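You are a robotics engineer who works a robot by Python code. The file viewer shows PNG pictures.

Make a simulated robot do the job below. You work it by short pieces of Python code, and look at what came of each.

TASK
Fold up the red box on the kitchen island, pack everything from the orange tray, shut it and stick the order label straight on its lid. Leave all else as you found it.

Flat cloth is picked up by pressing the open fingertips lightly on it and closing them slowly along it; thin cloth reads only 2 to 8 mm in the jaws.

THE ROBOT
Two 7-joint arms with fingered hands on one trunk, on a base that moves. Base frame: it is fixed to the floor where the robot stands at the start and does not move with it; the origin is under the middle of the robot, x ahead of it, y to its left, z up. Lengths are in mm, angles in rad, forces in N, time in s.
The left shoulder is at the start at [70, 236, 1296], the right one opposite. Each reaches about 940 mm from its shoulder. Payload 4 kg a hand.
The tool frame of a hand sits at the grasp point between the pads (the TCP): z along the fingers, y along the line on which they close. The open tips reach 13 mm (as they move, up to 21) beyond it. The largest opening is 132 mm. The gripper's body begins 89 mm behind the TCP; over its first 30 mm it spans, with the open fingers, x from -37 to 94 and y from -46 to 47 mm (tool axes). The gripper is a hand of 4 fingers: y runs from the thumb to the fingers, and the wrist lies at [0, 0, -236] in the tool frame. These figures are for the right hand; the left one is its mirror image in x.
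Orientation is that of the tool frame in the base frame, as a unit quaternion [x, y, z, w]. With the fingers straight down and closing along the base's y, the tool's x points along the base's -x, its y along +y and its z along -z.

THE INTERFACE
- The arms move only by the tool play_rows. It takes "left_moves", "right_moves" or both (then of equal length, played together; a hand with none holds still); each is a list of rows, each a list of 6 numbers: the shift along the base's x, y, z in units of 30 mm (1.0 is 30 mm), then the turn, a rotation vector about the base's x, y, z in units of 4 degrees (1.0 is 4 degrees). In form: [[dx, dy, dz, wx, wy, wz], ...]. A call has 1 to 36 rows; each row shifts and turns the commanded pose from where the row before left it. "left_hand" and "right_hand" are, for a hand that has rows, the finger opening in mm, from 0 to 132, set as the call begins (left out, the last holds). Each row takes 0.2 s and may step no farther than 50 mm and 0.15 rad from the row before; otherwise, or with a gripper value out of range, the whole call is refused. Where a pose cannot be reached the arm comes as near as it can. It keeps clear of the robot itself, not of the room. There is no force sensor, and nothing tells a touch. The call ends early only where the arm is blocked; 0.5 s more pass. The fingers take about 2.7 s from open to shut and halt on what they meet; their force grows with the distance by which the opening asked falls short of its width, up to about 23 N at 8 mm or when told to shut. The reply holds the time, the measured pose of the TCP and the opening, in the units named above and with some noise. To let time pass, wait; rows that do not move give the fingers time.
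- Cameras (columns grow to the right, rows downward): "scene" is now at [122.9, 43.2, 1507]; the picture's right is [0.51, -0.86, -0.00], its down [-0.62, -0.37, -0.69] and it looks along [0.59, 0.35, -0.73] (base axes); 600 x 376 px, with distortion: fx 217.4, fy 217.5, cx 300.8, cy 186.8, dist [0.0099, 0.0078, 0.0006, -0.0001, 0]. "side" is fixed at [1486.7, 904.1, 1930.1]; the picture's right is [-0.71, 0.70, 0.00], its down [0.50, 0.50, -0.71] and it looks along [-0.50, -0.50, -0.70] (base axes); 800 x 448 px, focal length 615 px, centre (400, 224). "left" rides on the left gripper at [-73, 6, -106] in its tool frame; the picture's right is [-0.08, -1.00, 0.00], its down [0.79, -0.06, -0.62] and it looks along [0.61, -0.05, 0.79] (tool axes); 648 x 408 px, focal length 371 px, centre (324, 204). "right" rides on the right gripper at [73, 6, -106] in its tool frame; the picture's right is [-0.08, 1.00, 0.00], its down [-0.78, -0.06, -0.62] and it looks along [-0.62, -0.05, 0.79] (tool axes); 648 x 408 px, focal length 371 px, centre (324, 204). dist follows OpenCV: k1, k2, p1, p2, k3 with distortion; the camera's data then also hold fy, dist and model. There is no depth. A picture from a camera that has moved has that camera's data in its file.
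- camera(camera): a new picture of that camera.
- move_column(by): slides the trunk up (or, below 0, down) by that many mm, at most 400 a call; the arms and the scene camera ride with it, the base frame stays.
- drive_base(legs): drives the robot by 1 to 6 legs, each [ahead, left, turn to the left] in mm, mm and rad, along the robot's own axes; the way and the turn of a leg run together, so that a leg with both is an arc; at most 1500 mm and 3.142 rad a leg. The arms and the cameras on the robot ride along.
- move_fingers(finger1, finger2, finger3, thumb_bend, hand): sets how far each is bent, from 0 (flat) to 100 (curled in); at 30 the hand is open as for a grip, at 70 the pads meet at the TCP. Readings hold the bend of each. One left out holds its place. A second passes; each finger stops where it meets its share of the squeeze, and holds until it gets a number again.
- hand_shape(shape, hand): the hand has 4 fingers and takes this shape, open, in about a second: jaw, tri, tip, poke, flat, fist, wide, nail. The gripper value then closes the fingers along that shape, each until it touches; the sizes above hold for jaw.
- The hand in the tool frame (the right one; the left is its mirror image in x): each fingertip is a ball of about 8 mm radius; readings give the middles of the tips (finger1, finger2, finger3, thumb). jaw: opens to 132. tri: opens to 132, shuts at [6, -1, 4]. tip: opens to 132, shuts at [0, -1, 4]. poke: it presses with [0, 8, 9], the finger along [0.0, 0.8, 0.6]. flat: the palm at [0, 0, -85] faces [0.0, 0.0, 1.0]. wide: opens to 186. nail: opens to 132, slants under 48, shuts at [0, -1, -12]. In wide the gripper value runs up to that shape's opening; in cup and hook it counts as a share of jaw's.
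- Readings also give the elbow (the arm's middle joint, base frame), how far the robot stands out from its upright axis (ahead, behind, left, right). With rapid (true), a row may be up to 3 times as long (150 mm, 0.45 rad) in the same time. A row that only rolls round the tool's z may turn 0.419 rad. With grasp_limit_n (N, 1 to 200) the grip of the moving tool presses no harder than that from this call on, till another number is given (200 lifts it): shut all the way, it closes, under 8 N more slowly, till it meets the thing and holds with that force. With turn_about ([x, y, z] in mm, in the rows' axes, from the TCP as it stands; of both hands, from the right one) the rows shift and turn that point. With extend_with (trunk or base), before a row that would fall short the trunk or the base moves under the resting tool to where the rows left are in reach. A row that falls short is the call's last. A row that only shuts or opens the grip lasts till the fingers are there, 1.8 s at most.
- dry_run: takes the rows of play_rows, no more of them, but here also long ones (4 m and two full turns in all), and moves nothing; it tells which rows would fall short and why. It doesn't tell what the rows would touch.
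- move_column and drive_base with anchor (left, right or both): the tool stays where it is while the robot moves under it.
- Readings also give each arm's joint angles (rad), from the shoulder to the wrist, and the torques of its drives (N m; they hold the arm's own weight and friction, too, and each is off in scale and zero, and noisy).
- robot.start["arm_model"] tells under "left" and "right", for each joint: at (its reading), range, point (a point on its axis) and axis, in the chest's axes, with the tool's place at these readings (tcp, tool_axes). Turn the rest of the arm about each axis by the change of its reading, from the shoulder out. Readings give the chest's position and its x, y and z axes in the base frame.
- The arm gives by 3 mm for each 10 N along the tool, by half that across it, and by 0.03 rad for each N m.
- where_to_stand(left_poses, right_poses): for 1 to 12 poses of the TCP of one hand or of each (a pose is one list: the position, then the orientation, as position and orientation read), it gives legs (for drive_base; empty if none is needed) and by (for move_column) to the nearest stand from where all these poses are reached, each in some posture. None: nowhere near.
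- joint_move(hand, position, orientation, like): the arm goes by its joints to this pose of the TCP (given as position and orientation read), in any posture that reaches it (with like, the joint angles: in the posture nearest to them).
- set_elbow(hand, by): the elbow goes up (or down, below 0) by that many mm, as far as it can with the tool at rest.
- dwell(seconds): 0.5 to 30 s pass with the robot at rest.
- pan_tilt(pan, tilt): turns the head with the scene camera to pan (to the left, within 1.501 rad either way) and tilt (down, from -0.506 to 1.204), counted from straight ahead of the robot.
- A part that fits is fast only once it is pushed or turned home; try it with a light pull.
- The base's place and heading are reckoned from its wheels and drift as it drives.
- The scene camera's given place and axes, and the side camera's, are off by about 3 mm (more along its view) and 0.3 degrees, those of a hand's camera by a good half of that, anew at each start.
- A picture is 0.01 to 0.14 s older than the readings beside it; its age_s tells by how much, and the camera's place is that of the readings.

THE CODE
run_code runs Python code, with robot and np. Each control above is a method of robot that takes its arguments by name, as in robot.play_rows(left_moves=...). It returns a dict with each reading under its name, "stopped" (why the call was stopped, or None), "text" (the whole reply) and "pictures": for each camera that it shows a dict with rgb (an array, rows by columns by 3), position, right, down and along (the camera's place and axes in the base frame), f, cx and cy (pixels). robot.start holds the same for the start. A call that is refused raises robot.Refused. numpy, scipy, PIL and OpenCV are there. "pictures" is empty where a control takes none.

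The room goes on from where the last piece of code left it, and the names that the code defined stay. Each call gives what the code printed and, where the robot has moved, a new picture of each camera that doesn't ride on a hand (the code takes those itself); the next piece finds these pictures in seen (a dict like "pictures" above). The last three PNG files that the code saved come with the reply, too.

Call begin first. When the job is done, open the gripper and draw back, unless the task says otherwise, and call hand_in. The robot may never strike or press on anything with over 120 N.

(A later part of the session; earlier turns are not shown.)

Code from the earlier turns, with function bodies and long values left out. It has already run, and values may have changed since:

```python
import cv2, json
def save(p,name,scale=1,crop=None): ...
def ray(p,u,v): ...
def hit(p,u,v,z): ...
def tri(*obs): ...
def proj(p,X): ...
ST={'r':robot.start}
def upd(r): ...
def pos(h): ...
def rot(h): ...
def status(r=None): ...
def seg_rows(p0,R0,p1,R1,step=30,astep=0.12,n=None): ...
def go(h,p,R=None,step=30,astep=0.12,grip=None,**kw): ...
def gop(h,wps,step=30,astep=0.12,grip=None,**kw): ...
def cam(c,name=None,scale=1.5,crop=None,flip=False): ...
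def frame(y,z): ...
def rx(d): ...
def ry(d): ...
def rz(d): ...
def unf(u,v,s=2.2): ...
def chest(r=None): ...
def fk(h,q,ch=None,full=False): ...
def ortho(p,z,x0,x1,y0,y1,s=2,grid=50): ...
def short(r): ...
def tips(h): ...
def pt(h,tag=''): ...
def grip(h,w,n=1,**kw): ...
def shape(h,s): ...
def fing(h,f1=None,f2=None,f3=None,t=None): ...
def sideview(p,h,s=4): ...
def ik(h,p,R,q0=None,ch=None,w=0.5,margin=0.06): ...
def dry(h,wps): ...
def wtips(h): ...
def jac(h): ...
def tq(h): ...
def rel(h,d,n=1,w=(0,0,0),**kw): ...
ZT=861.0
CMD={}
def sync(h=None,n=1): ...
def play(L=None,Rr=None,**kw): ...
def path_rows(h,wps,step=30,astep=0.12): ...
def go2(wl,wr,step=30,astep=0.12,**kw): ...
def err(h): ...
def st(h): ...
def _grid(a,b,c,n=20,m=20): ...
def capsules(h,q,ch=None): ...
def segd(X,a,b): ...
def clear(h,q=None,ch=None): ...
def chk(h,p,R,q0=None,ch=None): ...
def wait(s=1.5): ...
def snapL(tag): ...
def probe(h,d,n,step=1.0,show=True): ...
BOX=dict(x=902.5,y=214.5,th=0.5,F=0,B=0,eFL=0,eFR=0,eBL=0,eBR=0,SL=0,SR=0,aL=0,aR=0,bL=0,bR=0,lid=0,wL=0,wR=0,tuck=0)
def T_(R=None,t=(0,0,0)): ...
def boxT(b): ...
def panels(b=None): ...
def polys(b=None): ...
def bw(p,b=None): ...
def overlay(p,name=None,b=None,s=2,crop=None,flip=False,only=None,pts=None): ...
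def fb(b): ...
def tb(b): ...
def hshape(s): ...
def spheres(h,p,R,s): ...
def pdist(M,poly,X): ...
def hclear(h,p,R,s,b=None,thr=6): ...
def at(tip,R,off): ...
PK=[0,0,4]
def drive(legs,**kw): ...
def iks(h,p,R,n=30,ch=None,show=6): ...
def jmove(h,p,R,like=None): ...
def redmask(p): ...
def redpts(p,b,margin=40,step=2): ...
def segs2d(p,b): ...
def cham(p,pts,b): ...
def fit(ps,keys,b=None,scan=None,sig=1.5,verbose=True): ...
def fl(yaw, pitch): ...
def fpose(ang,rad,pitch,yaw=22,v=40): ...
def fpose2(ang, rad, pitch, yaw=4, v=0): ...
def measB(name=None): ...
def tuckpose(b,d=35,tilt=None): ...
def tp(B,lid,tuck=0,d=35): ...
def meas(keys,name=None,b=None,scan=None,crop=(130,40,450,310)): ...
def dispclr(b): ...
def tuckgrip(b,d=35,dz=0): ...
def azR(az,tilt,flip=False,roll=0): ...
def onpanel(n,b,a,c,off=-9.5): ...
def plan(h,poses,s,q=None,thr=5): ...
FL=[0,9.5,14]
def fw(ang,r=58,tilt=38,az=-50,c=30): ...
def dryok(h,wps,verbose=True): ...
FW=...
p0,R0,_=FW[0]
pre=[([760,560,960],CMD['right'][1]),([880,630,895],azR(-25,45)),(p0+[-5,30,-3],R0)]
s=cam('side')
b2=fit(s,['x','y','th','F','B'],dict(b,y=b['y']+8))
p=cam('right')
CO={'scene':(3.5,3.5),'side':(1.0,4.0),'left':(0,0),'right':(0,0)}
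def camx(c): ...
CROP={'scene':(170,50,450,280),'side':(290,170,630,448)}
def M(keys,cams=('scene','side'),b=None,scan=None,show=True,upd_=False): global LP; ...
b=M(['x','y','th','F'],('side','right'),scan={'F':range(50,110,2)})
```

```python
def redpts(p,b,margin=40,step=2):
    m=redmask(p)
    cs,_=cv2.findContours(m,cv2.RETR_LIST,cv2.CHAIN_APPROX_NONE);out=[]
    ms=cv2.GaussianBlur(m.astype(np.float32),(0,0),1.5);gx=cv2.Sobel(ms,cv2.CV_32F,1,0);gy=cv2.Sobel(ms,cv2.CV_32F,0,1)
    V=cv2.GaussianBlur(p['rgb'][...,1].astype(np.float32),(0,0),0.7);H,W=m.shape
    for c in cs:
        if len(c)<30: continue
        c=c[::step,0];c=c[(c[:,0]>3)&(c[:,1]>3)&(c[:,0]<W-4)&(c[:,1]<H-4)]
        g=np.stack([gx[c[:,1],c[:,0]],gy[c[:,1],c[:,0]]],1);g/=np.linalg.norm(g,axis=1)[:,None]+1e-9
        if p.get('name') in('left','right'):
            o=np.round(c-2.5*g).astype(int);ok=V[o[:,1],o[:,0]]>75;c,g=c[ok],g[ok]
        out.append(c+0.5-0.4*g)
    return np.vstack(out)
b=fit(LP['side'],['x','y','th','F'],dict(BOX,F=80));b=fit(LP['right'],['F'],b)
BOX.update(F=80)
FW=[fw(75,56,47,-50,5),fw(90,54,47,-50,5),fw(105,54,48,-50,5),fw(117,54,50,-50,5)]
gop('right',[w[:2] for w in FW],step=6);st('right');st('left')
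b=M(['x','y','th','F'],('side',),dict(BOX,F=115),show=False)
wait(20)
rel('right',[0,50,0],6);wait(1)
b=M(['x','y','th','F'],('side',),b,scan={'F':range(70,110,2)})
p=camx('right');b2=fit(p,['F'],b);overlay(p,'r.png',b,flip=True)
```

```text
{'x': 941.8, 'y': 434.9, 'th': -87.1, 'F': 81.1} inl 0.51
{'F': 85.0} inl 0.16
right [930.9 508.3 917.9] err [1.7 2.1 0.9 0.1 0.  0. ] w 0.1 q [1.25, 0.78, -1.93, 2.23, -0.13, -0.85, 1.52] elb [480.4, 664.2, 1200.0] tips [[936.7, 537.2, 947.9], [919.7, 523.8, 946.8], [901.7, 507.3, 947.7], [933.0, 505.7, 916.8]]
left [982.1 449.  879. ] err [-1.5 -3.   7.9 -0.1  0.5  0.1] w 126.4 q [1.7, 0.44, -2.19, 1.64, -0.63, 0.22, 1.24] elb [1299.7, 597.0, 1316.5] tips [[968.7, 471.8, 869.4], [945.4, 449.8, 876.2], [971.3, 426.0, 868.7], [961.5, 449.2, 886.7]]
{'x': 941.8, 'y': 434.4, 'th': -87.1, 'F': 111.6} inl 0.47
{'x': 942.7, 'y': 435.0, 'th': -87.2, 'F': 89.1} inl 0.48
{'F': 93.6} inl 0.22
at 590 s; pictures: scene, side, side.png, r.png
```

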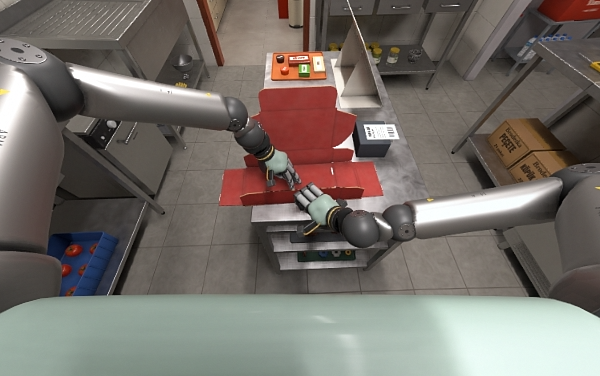

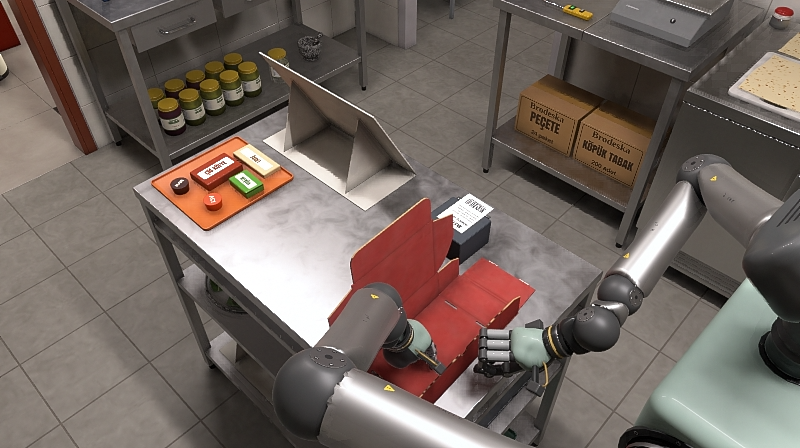

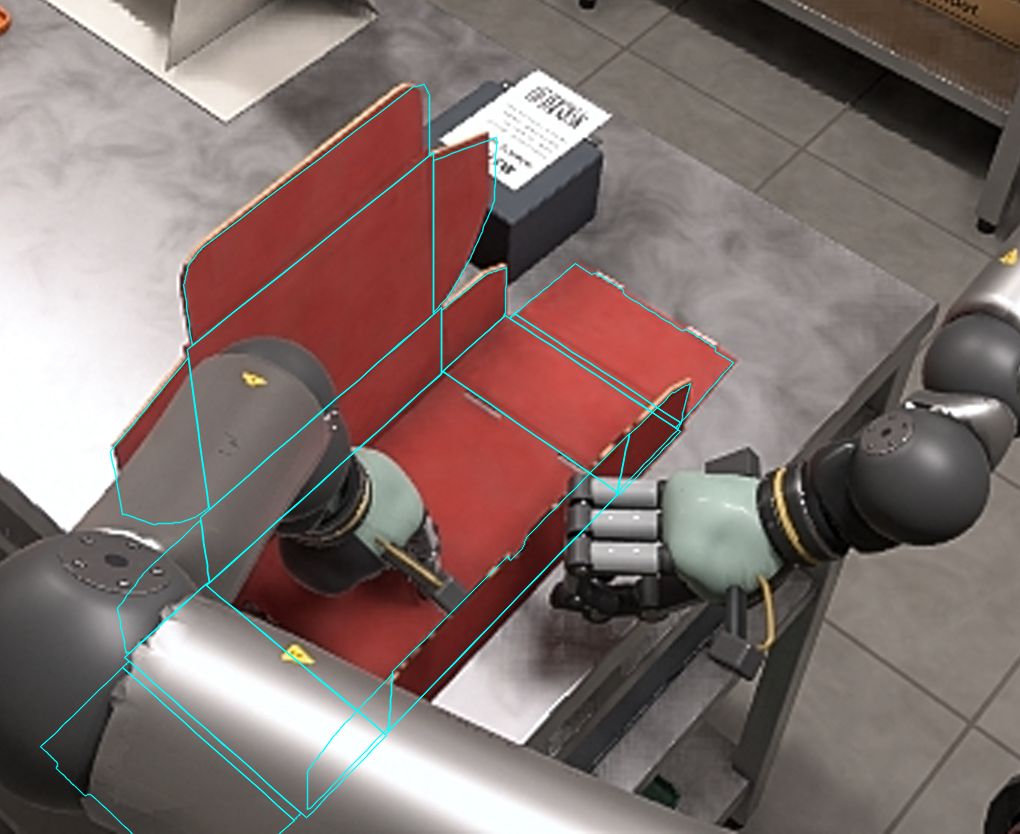

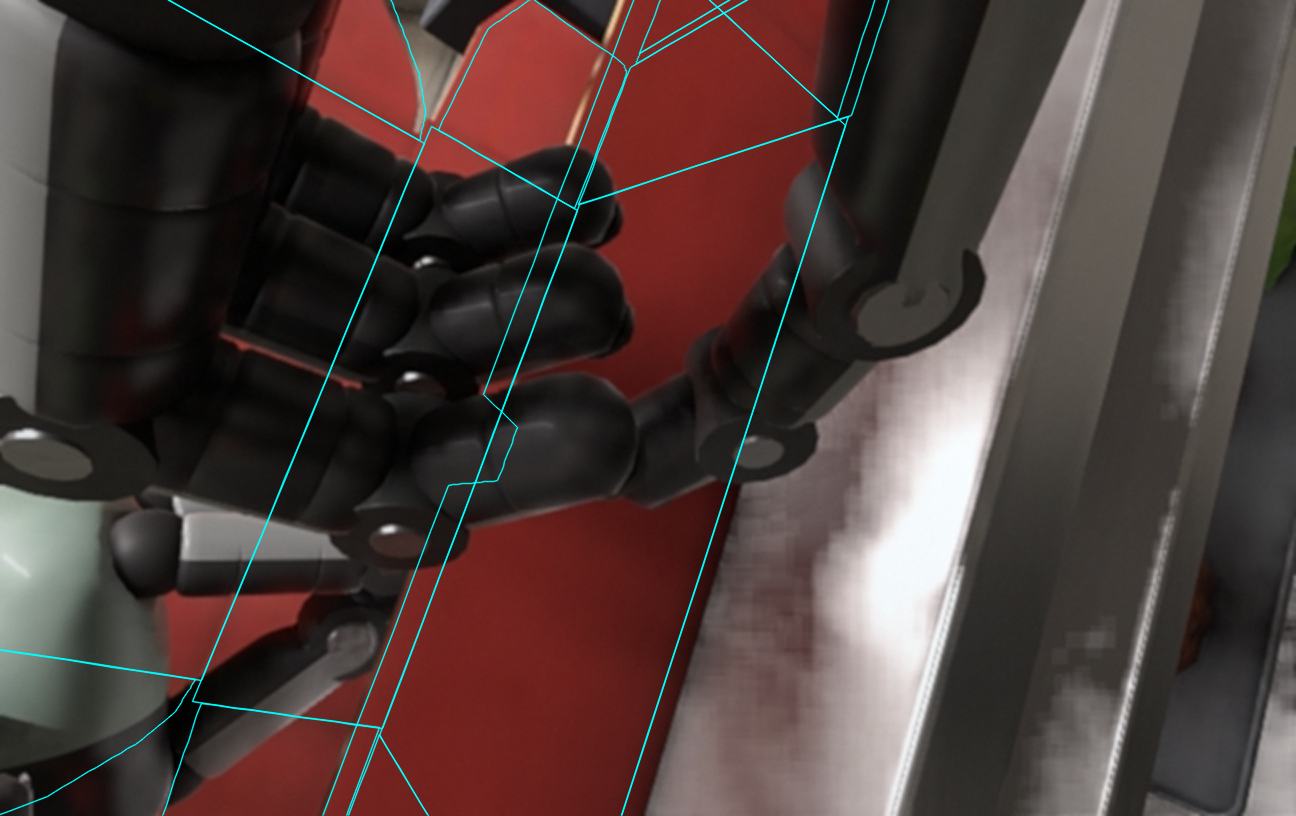

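```python
BOX.update(x=942.5,y=436,th=-86.5,F=90,B=88)
rel('left',[15,0,60],4);go('left',[1150,470,1020],azR(180,30))
rel('right',[-40,10,60],4);go('right',[760,520,1000],azR(-20,30))
shape('left','wide');shape('right','wide')
# cameras looking inward along the walls
RsL=azR(-90,0,flip=True);RsR=azR(-90,0,flip=True)
print(RsL.apply([0.61,-0.05,0.79]),RsR.apply([-0.62,-0.05,0.79]))
go('left',[1130,470,1020],RsL);go('right',[745,470,1030],RsR);st('left');st('right')
bl=M(['x','y','th','F','B'],('left',));br=M(['x','y','th','F','B'],('right',));bs=M(['x','y','th','F','B'],('scene',))
```

```text
[-0.6 -0.1 -0.8] [ 0.6 -0.  -0.8]
left [1131.3  470.2 1021.4] err [ 1.3  0.2  1.4 -0.1 -0.1 -0. ] w 185.2 q [2.1, 0.56, -2.2, 1.87, -1.13, 0.33, -0.34] elb [1338.5, 648.3, 1436.6] tips [[1154.7, 571.2, 1032.8], [1132.0, 570.1, 1032.3], [1107.8, 572.6, 1034.3], [1131.4, 367.0, 1038.6]]
right [ 745.6  470.6 1031.2] err [ 0.6  0.6  1.2 -0.1 -0.2 -0.5] w 185.6 q [2.04, 0.63, -2.05, 1.87, -1.26, 0.29, -0.36] elb [519.9, 645.8, 1414.9] tips [[723.7, 573.3, 1044.0], [745.9, 571.2, 1042.9], [769.6, 573.6, 1043.9], [744.0, 368.4, 1047.6]]
{'x': 935.6, 'y': 443.3, 'th': -85.5, 'F': 95.3, 'B': 83.9} inl 0.72
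{'x': 944.4, 'y': 439.3, 'th': -85.1, 'F': 92.8, 'B': 83.2} inl 0.67
{'x': 934.2, 'y': 438.7, 'th': -85.4, 'F': 76.1, 'B': 86.6} inl 0.46
at 607 s; pictures: scene, side, left.png, right.png, scene.png
```

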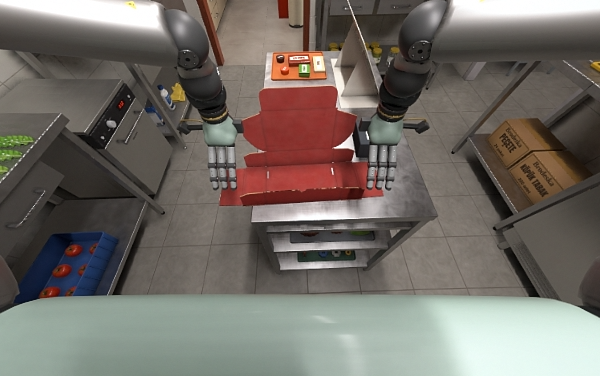

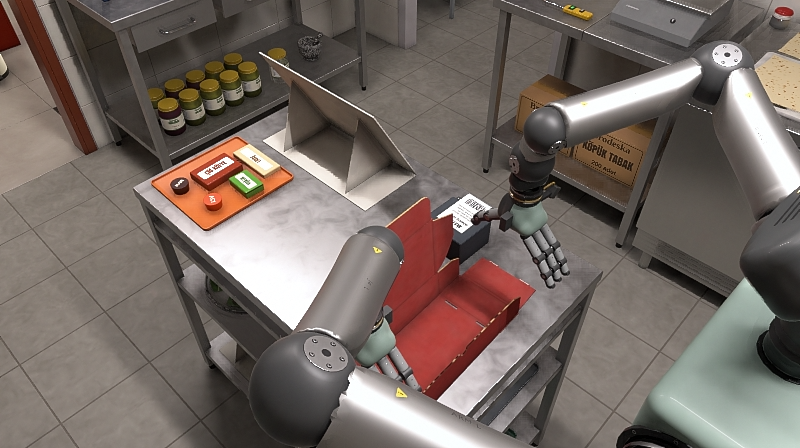

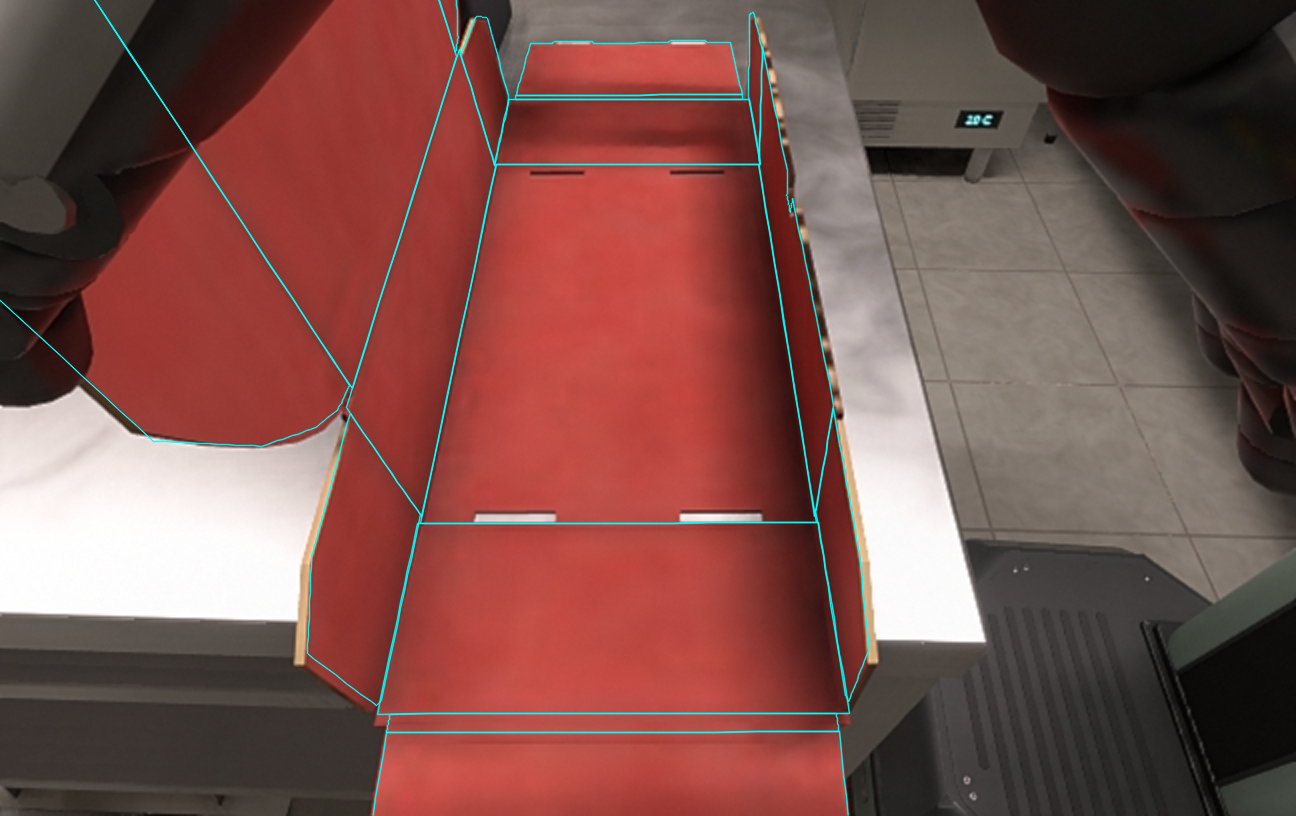

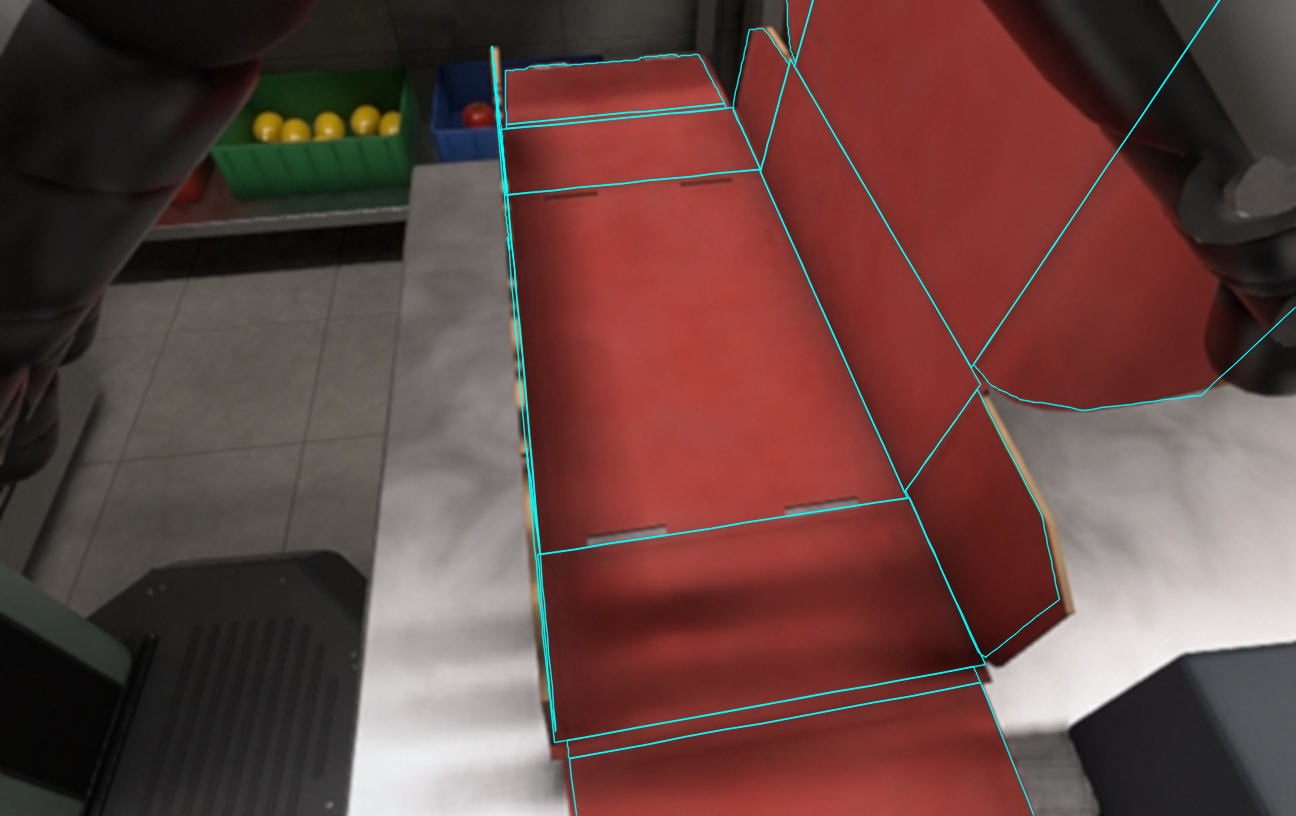

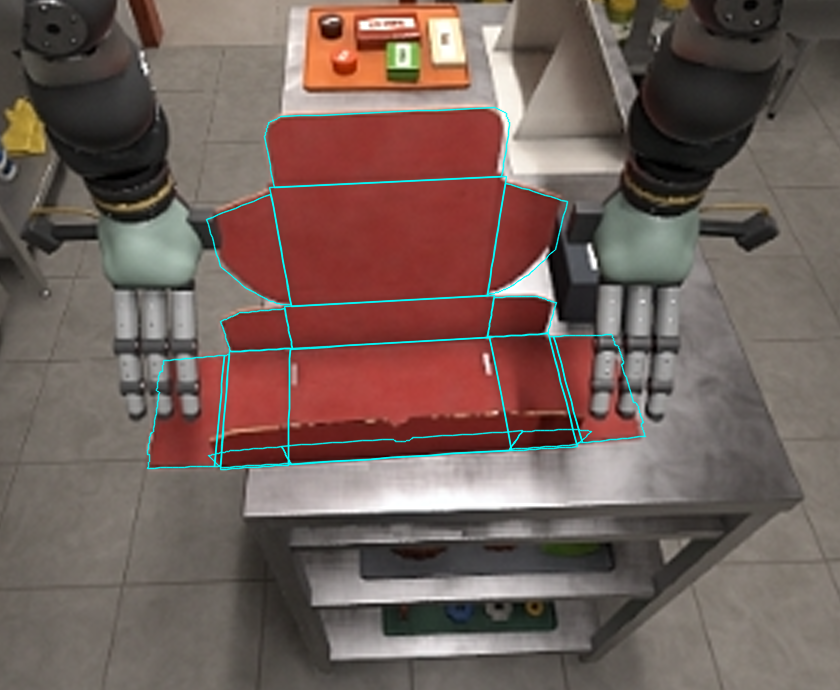

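```python
def boxT(b): return T_(rz(b['th']),(b['x'],b['y'],ZT+1.5+b.get('dz',0)))
BOX['dz']=0
bb=fit([LP['left'],LP['right']] if 'left' in LP else [camx('left'),camx('right')],['x','y','th','F','B','dz'],dict(BOX,x=940,y=441,th=-85.3,F=93,B=84))
BOX.update(x=bb['x'],y=bb['y'],th=bb['th'],F=93,B=84)
go('left',[1180,540,1040],RsL);go('right',[730,540,1040],RsR)
shape('right','jaw');shape('left','flat');grip('right',50,6)
def wallgrip(b,d=28,c=0):
    p=onpanel('F',b,73-d,c,0);R=rz(b['th']+90)*RsR;return at(p,R,[0,0,4]),R
p0,R0=wallgrip(BOX)
gop('right',[(p0+[0,0,90],R0),(p0,R0)],step=18);st('right')
cam('right','r.png',1.5,flip=True)
grip('right',0,8);wait(0.5);pt('right')
```

```text
{'x': 939.6, 'y': 444.4, 'th': -84.7, 'F': 97.7, 'B': 84.6, 'dz': 7.6} inl 0.52
right [934.1 522.3 913. ] err [ 1.6  1.1  1.6 -0.1  0.1 -0.1] w 50.2 q [1.77, 0.15, -2.04, 1.76, -1.1, 0.11, -0.06] elb [683.7, 574.5, 1352.6] tips [[908.0, 553.1, 908.0], [931.3, 555.1, 908.1], [953.6, 556.9, 907.9], [937.4, 486.3, 909.1]]
 jaw 0.9 [71.0, 71.0, 71.0, 69.0] [[22.8, 5.8, 5.3], [0.5, 6.1, 5.4], [-22.9, 5.8, 4.7], [0.1, -9.4, 2.6]]
at 623 s; pictures: scene, side, r.png
```

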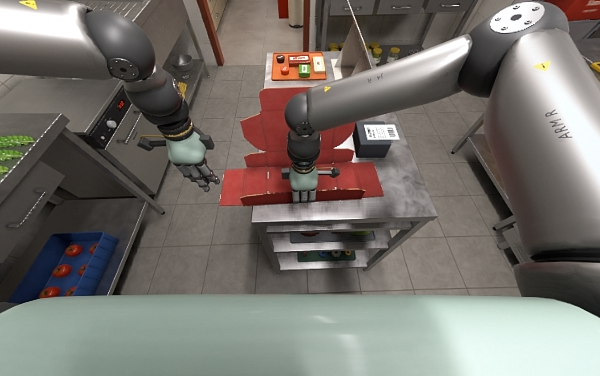

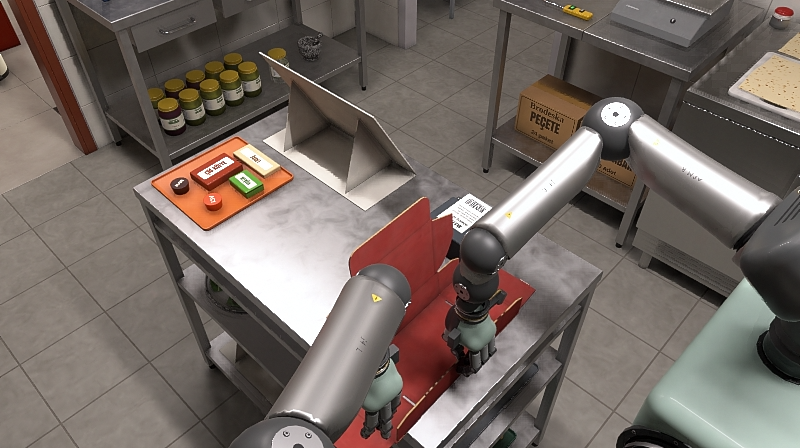

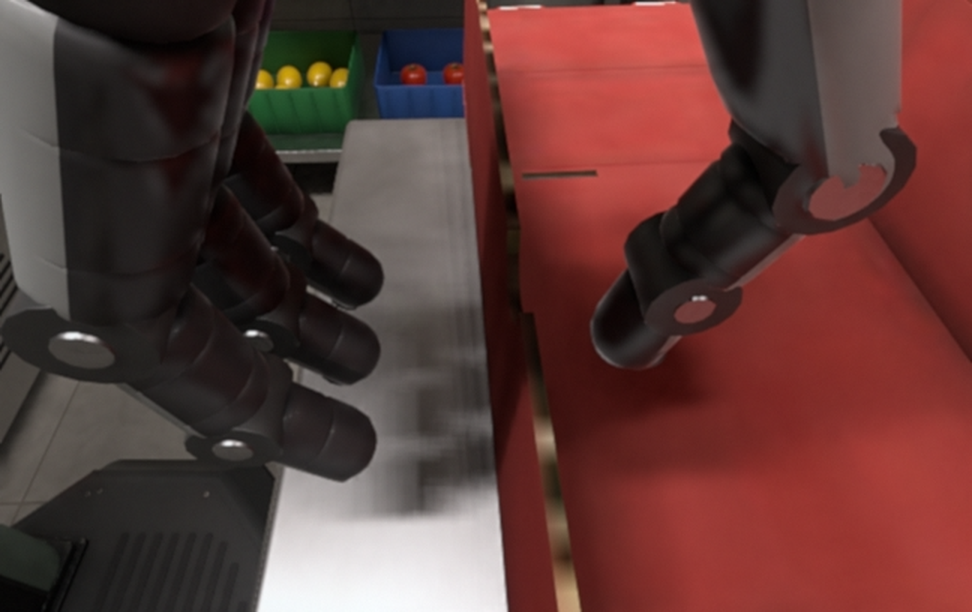

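```python
go('left',[1200,620,1040],RsL)
B1_=dict(BOX,x=953,y=520,th=-89.5)
go('right',*wallgrip(B1_),step=7,astep=0.02);st('right')
grip('right',50,6);rel('right',[0,0,90],4)
go('right',[720,560,1030],RsR)
drive([[-45,12,0]])
BOX.update(B1_)
shape('left','wide');shape('right','wide')
go('left',[1190,535,1020],RsL);go('right',[715,535,1020],RsR);wait(1)
bl=M(['x','y','th','F','B'],('left',));pl=LP['left'];br=M(['x','y','th','F','B'],('right',));pr=LP['right']
save(pl['rgb'][::-1,::-1].copy(),'left.png',2);save(pr['rgb'][::-1,::-1].copy(),'right.png',2)
bb=fit([pl,pr],['x','y','th','F','B','dz'],bl)
```

```text
right [954.9 598.7 913.6] err [ 2.6  1.6  2.2 -0.1  0.1 -0. ] w 0.8 q [1.76, 0.1, -1.98, 1.96, -1.14, 0.02, 0.25] elb [697.2, 573.5, 1345.1] tips [[932.0, 604.3, 908.3], [954.3, 604.8, 908.2], [977.7, 604.7, 908.8], [954.9, 589.3, 911.0]]
drive None [949.5, 1033.2, -1.565] [498.0, 288.0, 585.0, 545.0]
{'x': 949.2, 'y': 517.0, 'th': -89.8, 'F': 89.6, 'B': 82.7} inl 0.67
{'x': 959.7, 'y': 512.5, 'th': -89.8, 'F': 87.7, 'B': 83.4} inl 0.66
{'x': 953.6, 'y': 516.6, 'th': -89.3, 'F': 91.6, 'B': 84.1, 'dz': 5.6} inl 0.5
at 643 s; pictures: scene, side, left.png, right.png
```

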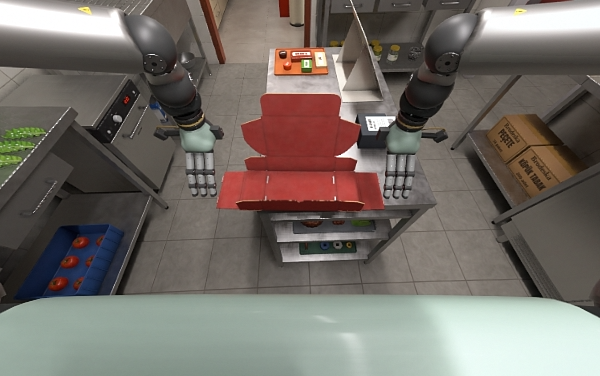

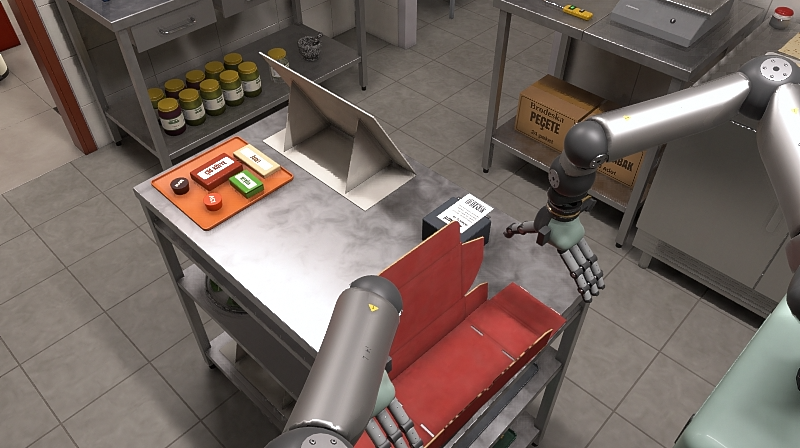

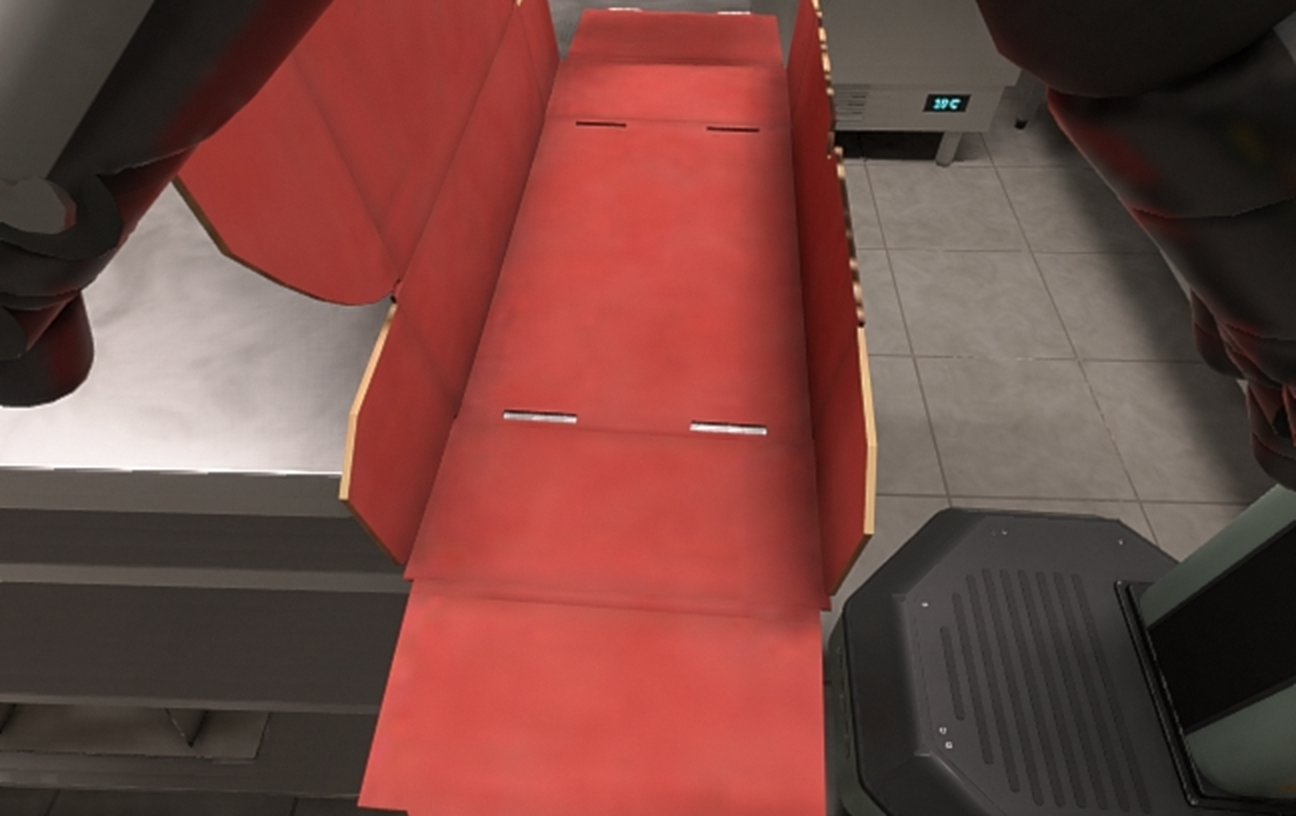

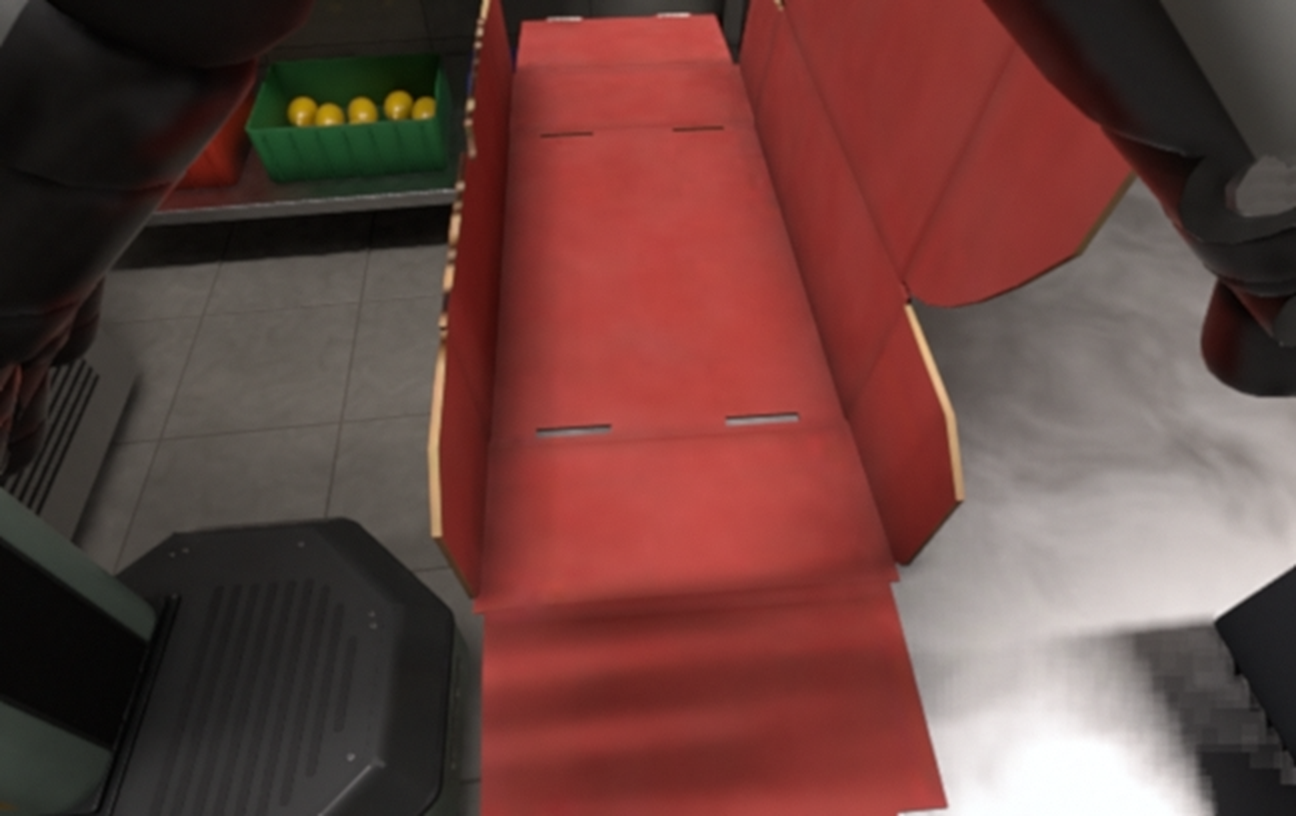

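```python
def uf(u,v): return 648-u/2,408-v/2
for n,a,b_ in[('L slot back',(540,414),(698,128)),('L slot front',(728,426),(567,134)),('R slot back',(601,124),(762,417)),('R slot front',(733,129),(574,429))]:
    print(n,tri((pl,*uf(*a)),(pr,*uf(*b_))),hit(pl,*uf(*a),863.5),hit(pr,*uf(*b_),863.5))
for n,a,b_ in[('SL front corner',(831,610),(514,69)),('SL back corner',(405,578),(738,63)),('SR front',(785,68),(474,612)),('SR back',(562,61),(900,582))]:
    print(n,tri((pl,*uf(*a)),(pr,*uf(*b_))),hit(pl,*uf(*a),863.5),hit(pr,*uf(*b_),863.5))
for h,p in(('left',pl),('right',pr)):
    print(h,rot(h).inv().apply(p['position']-pos(h)),np.round(rot(h).inv().apply(p['along']),3).tolist())
```

```text
L slot back (array([1070.3,  473.1,  866. ]), [2.0, 2.0]) [1068.8  474.5  863.5] [1075.1  470.3  863.5]
L slot front (array([1071. ,  555.9,  866. ]), [1.5, 1.5]) [1069.   557.6  863.5] [1074.9  554.5  863.5]
R slot back (array([837.9, 472.8, 865.6]), [1.8, 1.8]) [835.1 474.2 863.5] [839.8 470.4 863.5]
R slot front (array([838.3, 556.1, 865.7]), [1.7, 1.7]) [834.4 558.  863.5] [839.8 554.5 863.5]
SL front corner (array([1152.7,  592.5,  868. ]), [2.6, 2.6]) [1150.5  596.2  863.5] [1160.4  590.7  863.5]
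SL back corner (array([1150.7,  435. ,  865.5]), [2.4, 2.4]) [1150.2  436.8  863.5] [1156.3  431.6  863.5]
SR front (array([757.4, 593.1, 864.7]), [0.1, 0.1]) [755.  593.4 863.5] [757.9 593.2 863.5]
SR back (array([756.3, 434.8, 864. ]), [2.6, 2.6]) [757.3 437.4 863.5] [756.9 431.8 863.5]
left [ -73.8    5.3 -104.4] [0.617, -0.047, 0.786]
right [  74.1    3.5 -107.7] [-0.615, -0.046, 0.787]
at 643 s; pictures: none, as the robot has not moved
```

```python
TOFF={'left':np.array([0,-1.7,1.5]),'right':np.array([0,1.7,1.5])}
def camx(c):
    p=dict(cam(c));p['name']=c
    p['position']=np.array(p['position'],float)+(rot(c).apply(TOFF[c]) if c in TOFF else -np.r_[CO[c],0]);return p
BOX.update(x=954.3,y=514.5,th=-89.7,F=89,B=83.5,dz=1.2)
def earpose(n,ang,a=52,hgt=48,tilt=45,rel_az=0,b0=None):
    b=dict(b0 or BOX,**{n:ang});c=hgt if n in('eFL','eBR') else -hgt
    tip=onpanel(n,b,a,c,-10.5);inward=b['th']+(90 if n[2]=='R' else -90);sg=1 if n[2]=='R' else -1
    R=azR(inward+sg*rel_az,tilt);return at(tip,R,PK),R,b
def earpath(n,end=116):
    if n[1]=='F': return [earpose(n,a,rel_az=z,tilt=t) for a,z,t in[(-18,-45,45),(0,-45,45),(25,-40,45),(50,-28,45),(75,-12,45),(95,0,45),(end,10,45)]]
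    return [earpose(n,a,a=r,hgt=44,rel_az=z,tilt=t) for a,r,z,t in[(-16,62,12,56),(0,60,12,56),(25,58,12,55),(50,55,10,52),(75,52,5,48),(95,52,0,45),(end,52,-8,45)]]
print('eFR');plan('right',earpath('eFR'),'poke');print('eBR');plan('right',earpath('eBR'),'poke',thr=8)
```

```text
eFR
right [785.5 622.  914.1] e 0.0 0.0 q [1.49, 1.33, -2.28, 2.41, -0.09, -0.48, 1.23] elb [ 380.3  854.3 1266.2] clear sign/table (594, 83)
       eFR:th2:4 eFR:thtip:2
right [779.8 606.4 914.3] e 0.0 0.0 q [1.52, 1.32, -2.26, 2.37, -0.12, -0.44, 1.26] elb [ 381.3  850.4 1268.9] clear sign/table (578, 83)
       eFR:thtip:2
right [780.2 583.3 914.7] e 0.0 0.0 q [1.56, 1.28, -2.24, 2.29, -0.19, -0.31, 1.27] elb [ 386.1  836.1 1274.2] clear sign/table (550, 84)
       eFR:thtip:2
right [790.1 562.2 915.1] e 0.0 0.0 q [1.61, 1.2, -2.22, 2.15, -0.27, -0.06, 1.2] elb [ 397.6  808.4 1281.9] clear sign/table (515, 84)
       eFR:thtip:2
right [807.8 547.2 915.4] e 0.0 0.0 q [1.65, 1.06, -2.21, 1.97, -0.34, 0.22, 1.07] elb [ 421.8  766.  1291. ] clear sign/table (481, 84)
       eFR:thtip:2
right [825.4 541.5 915.4] e 0.0 0.0 q [1.67, 0.94, -2.21, 1.85, -0.38, 0.4, 0.97] elb [ 448.6  731.1 1297.5] clear sign/table (453, 84)
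       eFR:thtip:2
right [844.7 542.4 915.4] e 0.0 0.0 q [1.68, 0.82, -2.23, 1.75, -0.41, 0.53, 0.88] elb [ 476.8  702.5 1302.7] clear sign/table (425, 84)
       eFR:thtip:2
eBR
right [774.9 401.4 906.6] e 0.0 0.0 q [1.39, 0.47, -2.01, 0.67, -0.83, 1.25, 0.31] elb [ 582.6  644.5 1223.5] clear sign/table (282, 59)
       eBR:th1:2 eBR:th2:0 eBR:thtip:2
right [771.6 417.9 908.5] e 0.0 0.0 q [1.39, 0.56, -1.94, 0.81, -0.87, 1.16, 0.3] elb [ 555.5  655.8 1228.2] clear sign/table (299, 61)
       eBR:th1:6 eBR:th2:3 eBR:thtip:1
right [774.5 443.3 911.4] e 0.0 0.0 q [1.38, 0.68, -1.84, 1.02, -0.89, 1.0, 0.34] elb [ 519.9  675.9 1232.1] clear sign/table (324, 66)
       eBR:th2:5 eBR:thtip:2 wR:f30:1 wR:f31:6
right [788.1 463.8 913.9] e 0.0 0.0 q [1.36, 0.78, -1.75, 1.25, -0.86, 0.81, 0.45] elb [ 490.9  697.5 1233.1] clear sign/table (349, 73)
       eBR:th2:7 eBR:thtip:2
right [807.9 476.2 915.5] e 0.0 0.0 q [1.33, 0.85, -1.68, 1.46, -0.81, 0.59, 0.63] elb [ 471.9  714.9 1232. ] clear sign/table (375, 80)
       eBR:thtip:2
right [825.7 481.7 916.2] e 0.0 0.0 q [1.31, 0.88, -1.65, 1.59, -0.78, 0.43, 0.77] elb [ 465.4  721.9 1230.3] clear sign/table (393, 85)
       eBR:thtip:2
right [845.  480.9 916.1] e 0.0 0.0 q [1.26, 0.91, -1.61, 1.69, -0.7, 0.27, 0.92] elb [ 459.4  730.8 1221.6] clear sign/table (412, 85)
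       eBR:th2:8 eBR:thtip:2
at 643 s; pictures: none, as the robot has not moved
```

```python
def hold(h,u=0,v=None,tilt=22,depth=8,b=None):
    b=b or BOX;sg=1 if h=='left' else -1;v=sg*35 if v is None else v
    R=azR(b['th']-sg*90,tilt);p=at(np.r_[bw([u,v,0],b)[:2],871],R,FL)
    if ST['r'][h+'_shape']!='flat': shape(h,'flat')
    up=R.apply([0,0,-1]);gop(h,[(p+up*30+[0,0,90],R),(p+[0,0,10],R)],step=20);go(h,p-[0,0,depth],R,step=5);st(h)
def unhold(h,d=90):
    R=CMD[h][1];go(h,CMD[h][0]+[0,0,20],None,step=10);go(h,CMD[h][0]+R.apply([0,0,-30])+[0,0,d],None,step=20)
go('left',[1190,560,1040],RsL);shape('left','flat');go('left',[1130,540,1040],azR(180,15))
hold('left')
shape('right','poke')
E=earpath('eFR');p0,R0,_=E[0]
pre=[([720,560,1000],azR(-10,25)),(p0+[-25,5,45],R0),(p0,R0)]
if dryok('right',pre+[w[:2] for w in E[1:]]):
    gop('right',pre,step=18);pt('right')
    gop('right',[w[:2] for w in E[1:]],step=6);st('right');st('left')
    b=M(['x','y','th','eFR'],('side',),dict(BOX,eFR=114))
    wait(20)
    go('right',CMD['right'][0]+[-50,10,0],None,step=6);wait(1)
    p=camx('right');overlay(p,'r.png',dict(BOX,eFR=90),flip=True)
    b=M([],('scene',),dict(BOX,eFR=90))
```

```text
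left [1003.8  513.   878.9] err [ 0.4 -1.8  6.5 -0.   0.4 -0. ] w 0.1 q [1.6, 0.53, -2.04, 1.7, -0.76, 0.12, 1.17] elb [1339.1, 652.7, 1291.0] tips [[990.7, 536.2, 868.6], [967.5, 513.0, 876.4], [990.4, 490.1, 869.6], [984.0, 512.5, 886.4]]
dry right ok (rows per wp 4 )
 poke 0.0 [81.0, 81.0, 81.0, 34.0] [[23.4, 11.2, -32.8], [0.1, 10.5, -33.0], [-23.0, 11.1, -32.9], [0.2, 0.2, 2.8]]
right [834.9 541.1 919.3] err [-9.8 -1.3  3.9  0.2  0.3 -0.6] w 0.0 q [1.58, 0.88, -2.06, 1.75, -0.56, 0.51, 0.82] elb [465.9, 719.0, 1287.2] tips [[816.1, 561.5, 950.6], [819.4, 538.4, 950.1], [823.7, 515.7, 950.4], [836.2, 541.1, 915.5]]
left [1003.6  509.9  882.8] err [ 0.2 -4.9 10.4 -0.2  0.2  0.2] w 126.2 q [1.61, 0.54, -2.03, 1.7, -0.77, 0.13, 1.17] elb [1338.4, 652.7, 1296.6] tips [[1000.4, 532.6, 870.9], [967.3, 509.7, 880.1], [991.5, 486.4, 873.4], [983.7, 509.3, 890.2]]
{'x': 950.1, 'y': 491.5, 'th': -81.7, 'eFR': 135.4} inl 0.25
at 687 s; pictures: scene, side, side.png, r.png, scene.png
```

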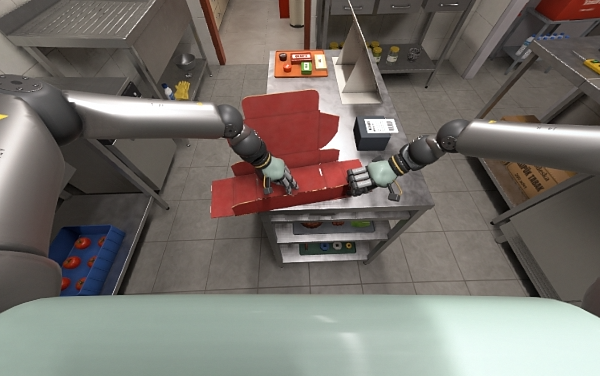

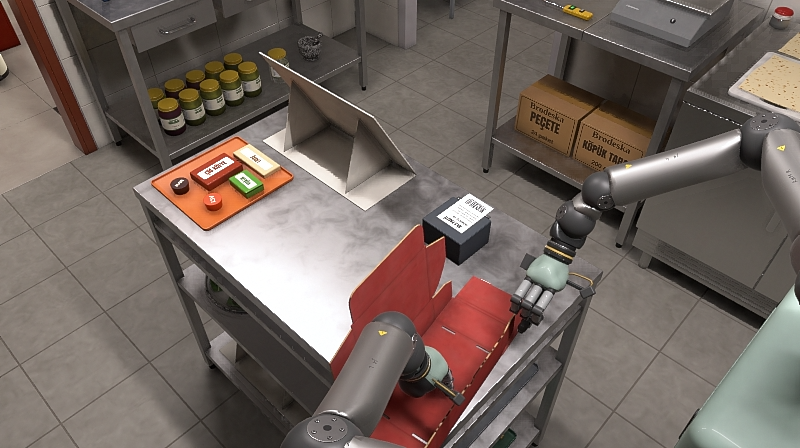

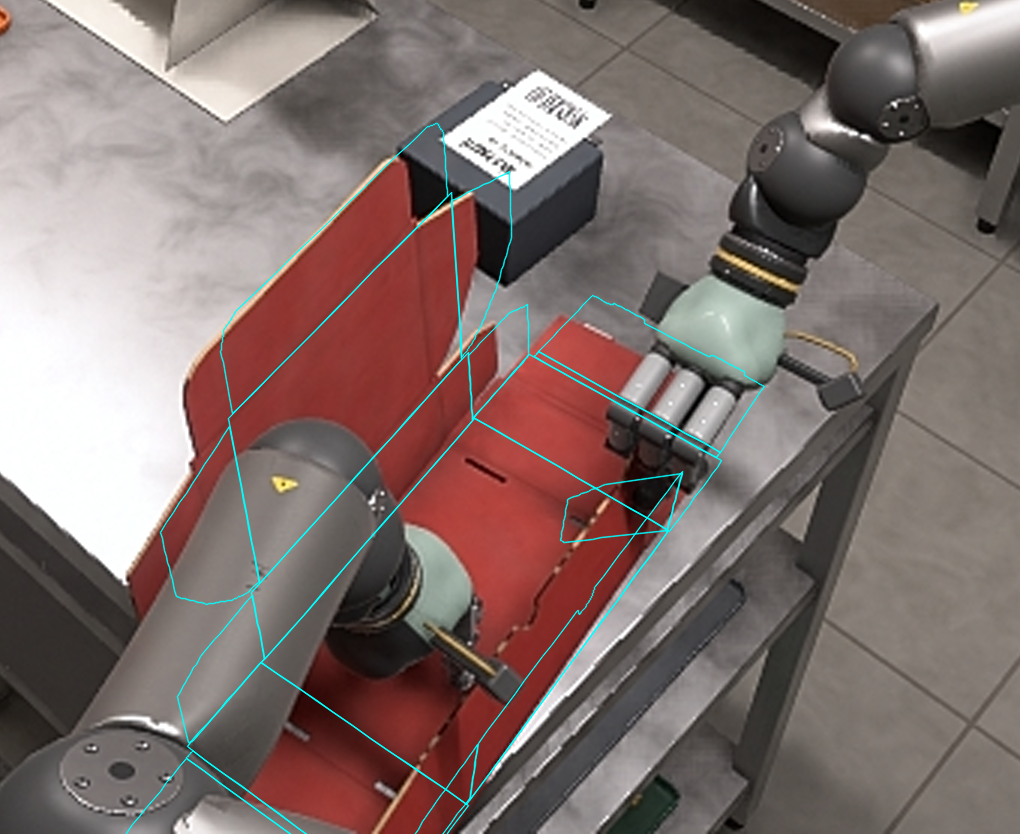

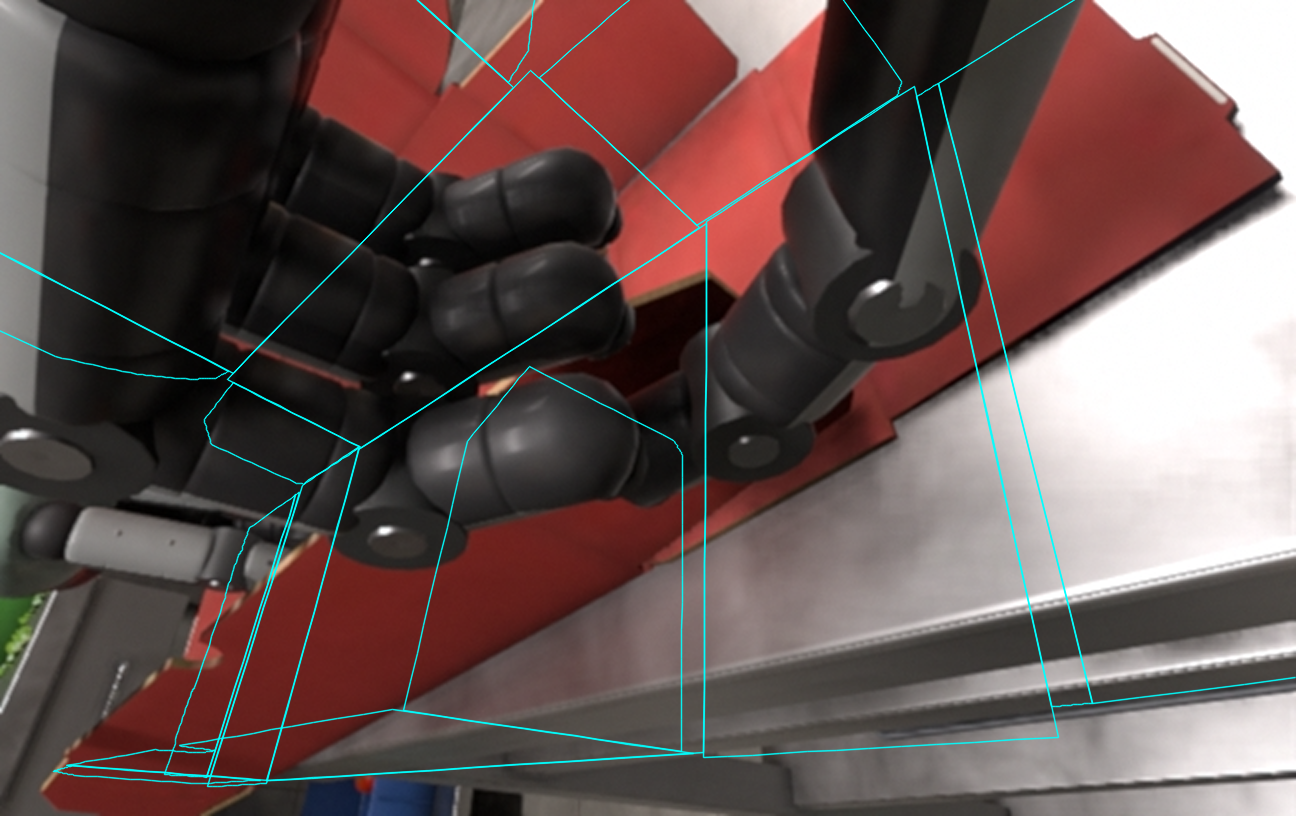

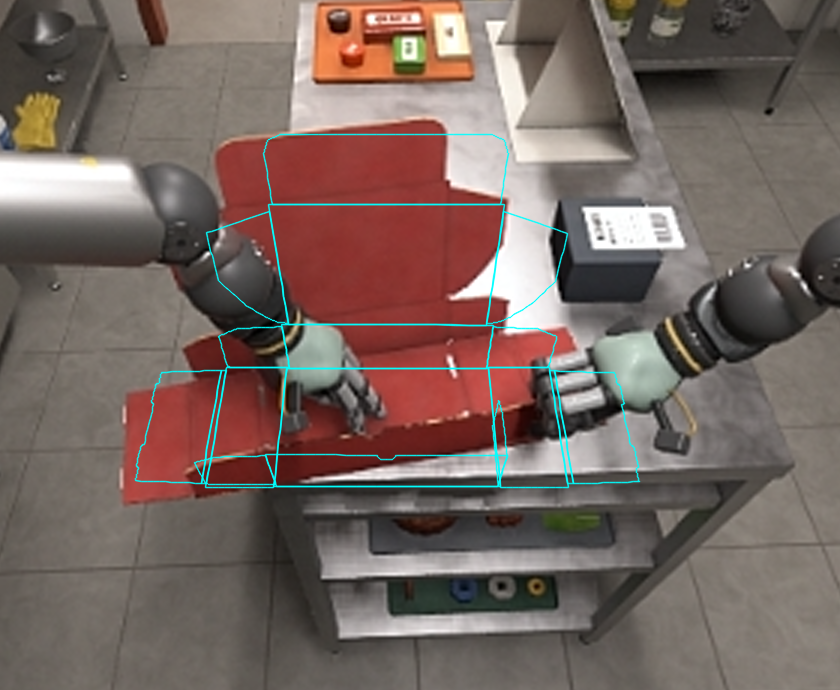

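```python
go('right',CMD['right'][0]+[-40,30,30],None,step=10);go('right',[720,540,1020],RsR);shape('right','wide');wait(1.5)
b0=dict(BOX,x=975,y=500,th=-76,F=105,eFR=15)
bs=M(['x','y','th','B'],('side',),b0,show=False);bs=fit(LP['side'],['x','y','th','B','F','eFR'],bs,scan={'F':range(85,130,3)});overlay(LP['side'],'side.png',bs,s=3,crop=CROP['side'])
br=M(['x','y','th','B','F','eFR'],('right',),bs);save(LP['right']['rgb'][::-1,::-1].copy(),'r.png',2)
```

```text
{'x': 988.3, 'y': 493.9, 'th': -79.6, 'B': 84.5} inl 0.57
{'x': 988.2, 'y': 493.9, 'th': -79.7, 'B': 84.4, 'F': 94.0, 'eFR': 8.6} inl 0.6
{'x': 985.6, 'y': 497.0, 'th': -78.4, 'B': 84.2, 'F': 94.4, 'eFR': 7.7} inl 0.51
at 695 s; pictures: scene, side, side.png, right.png, r.png
```

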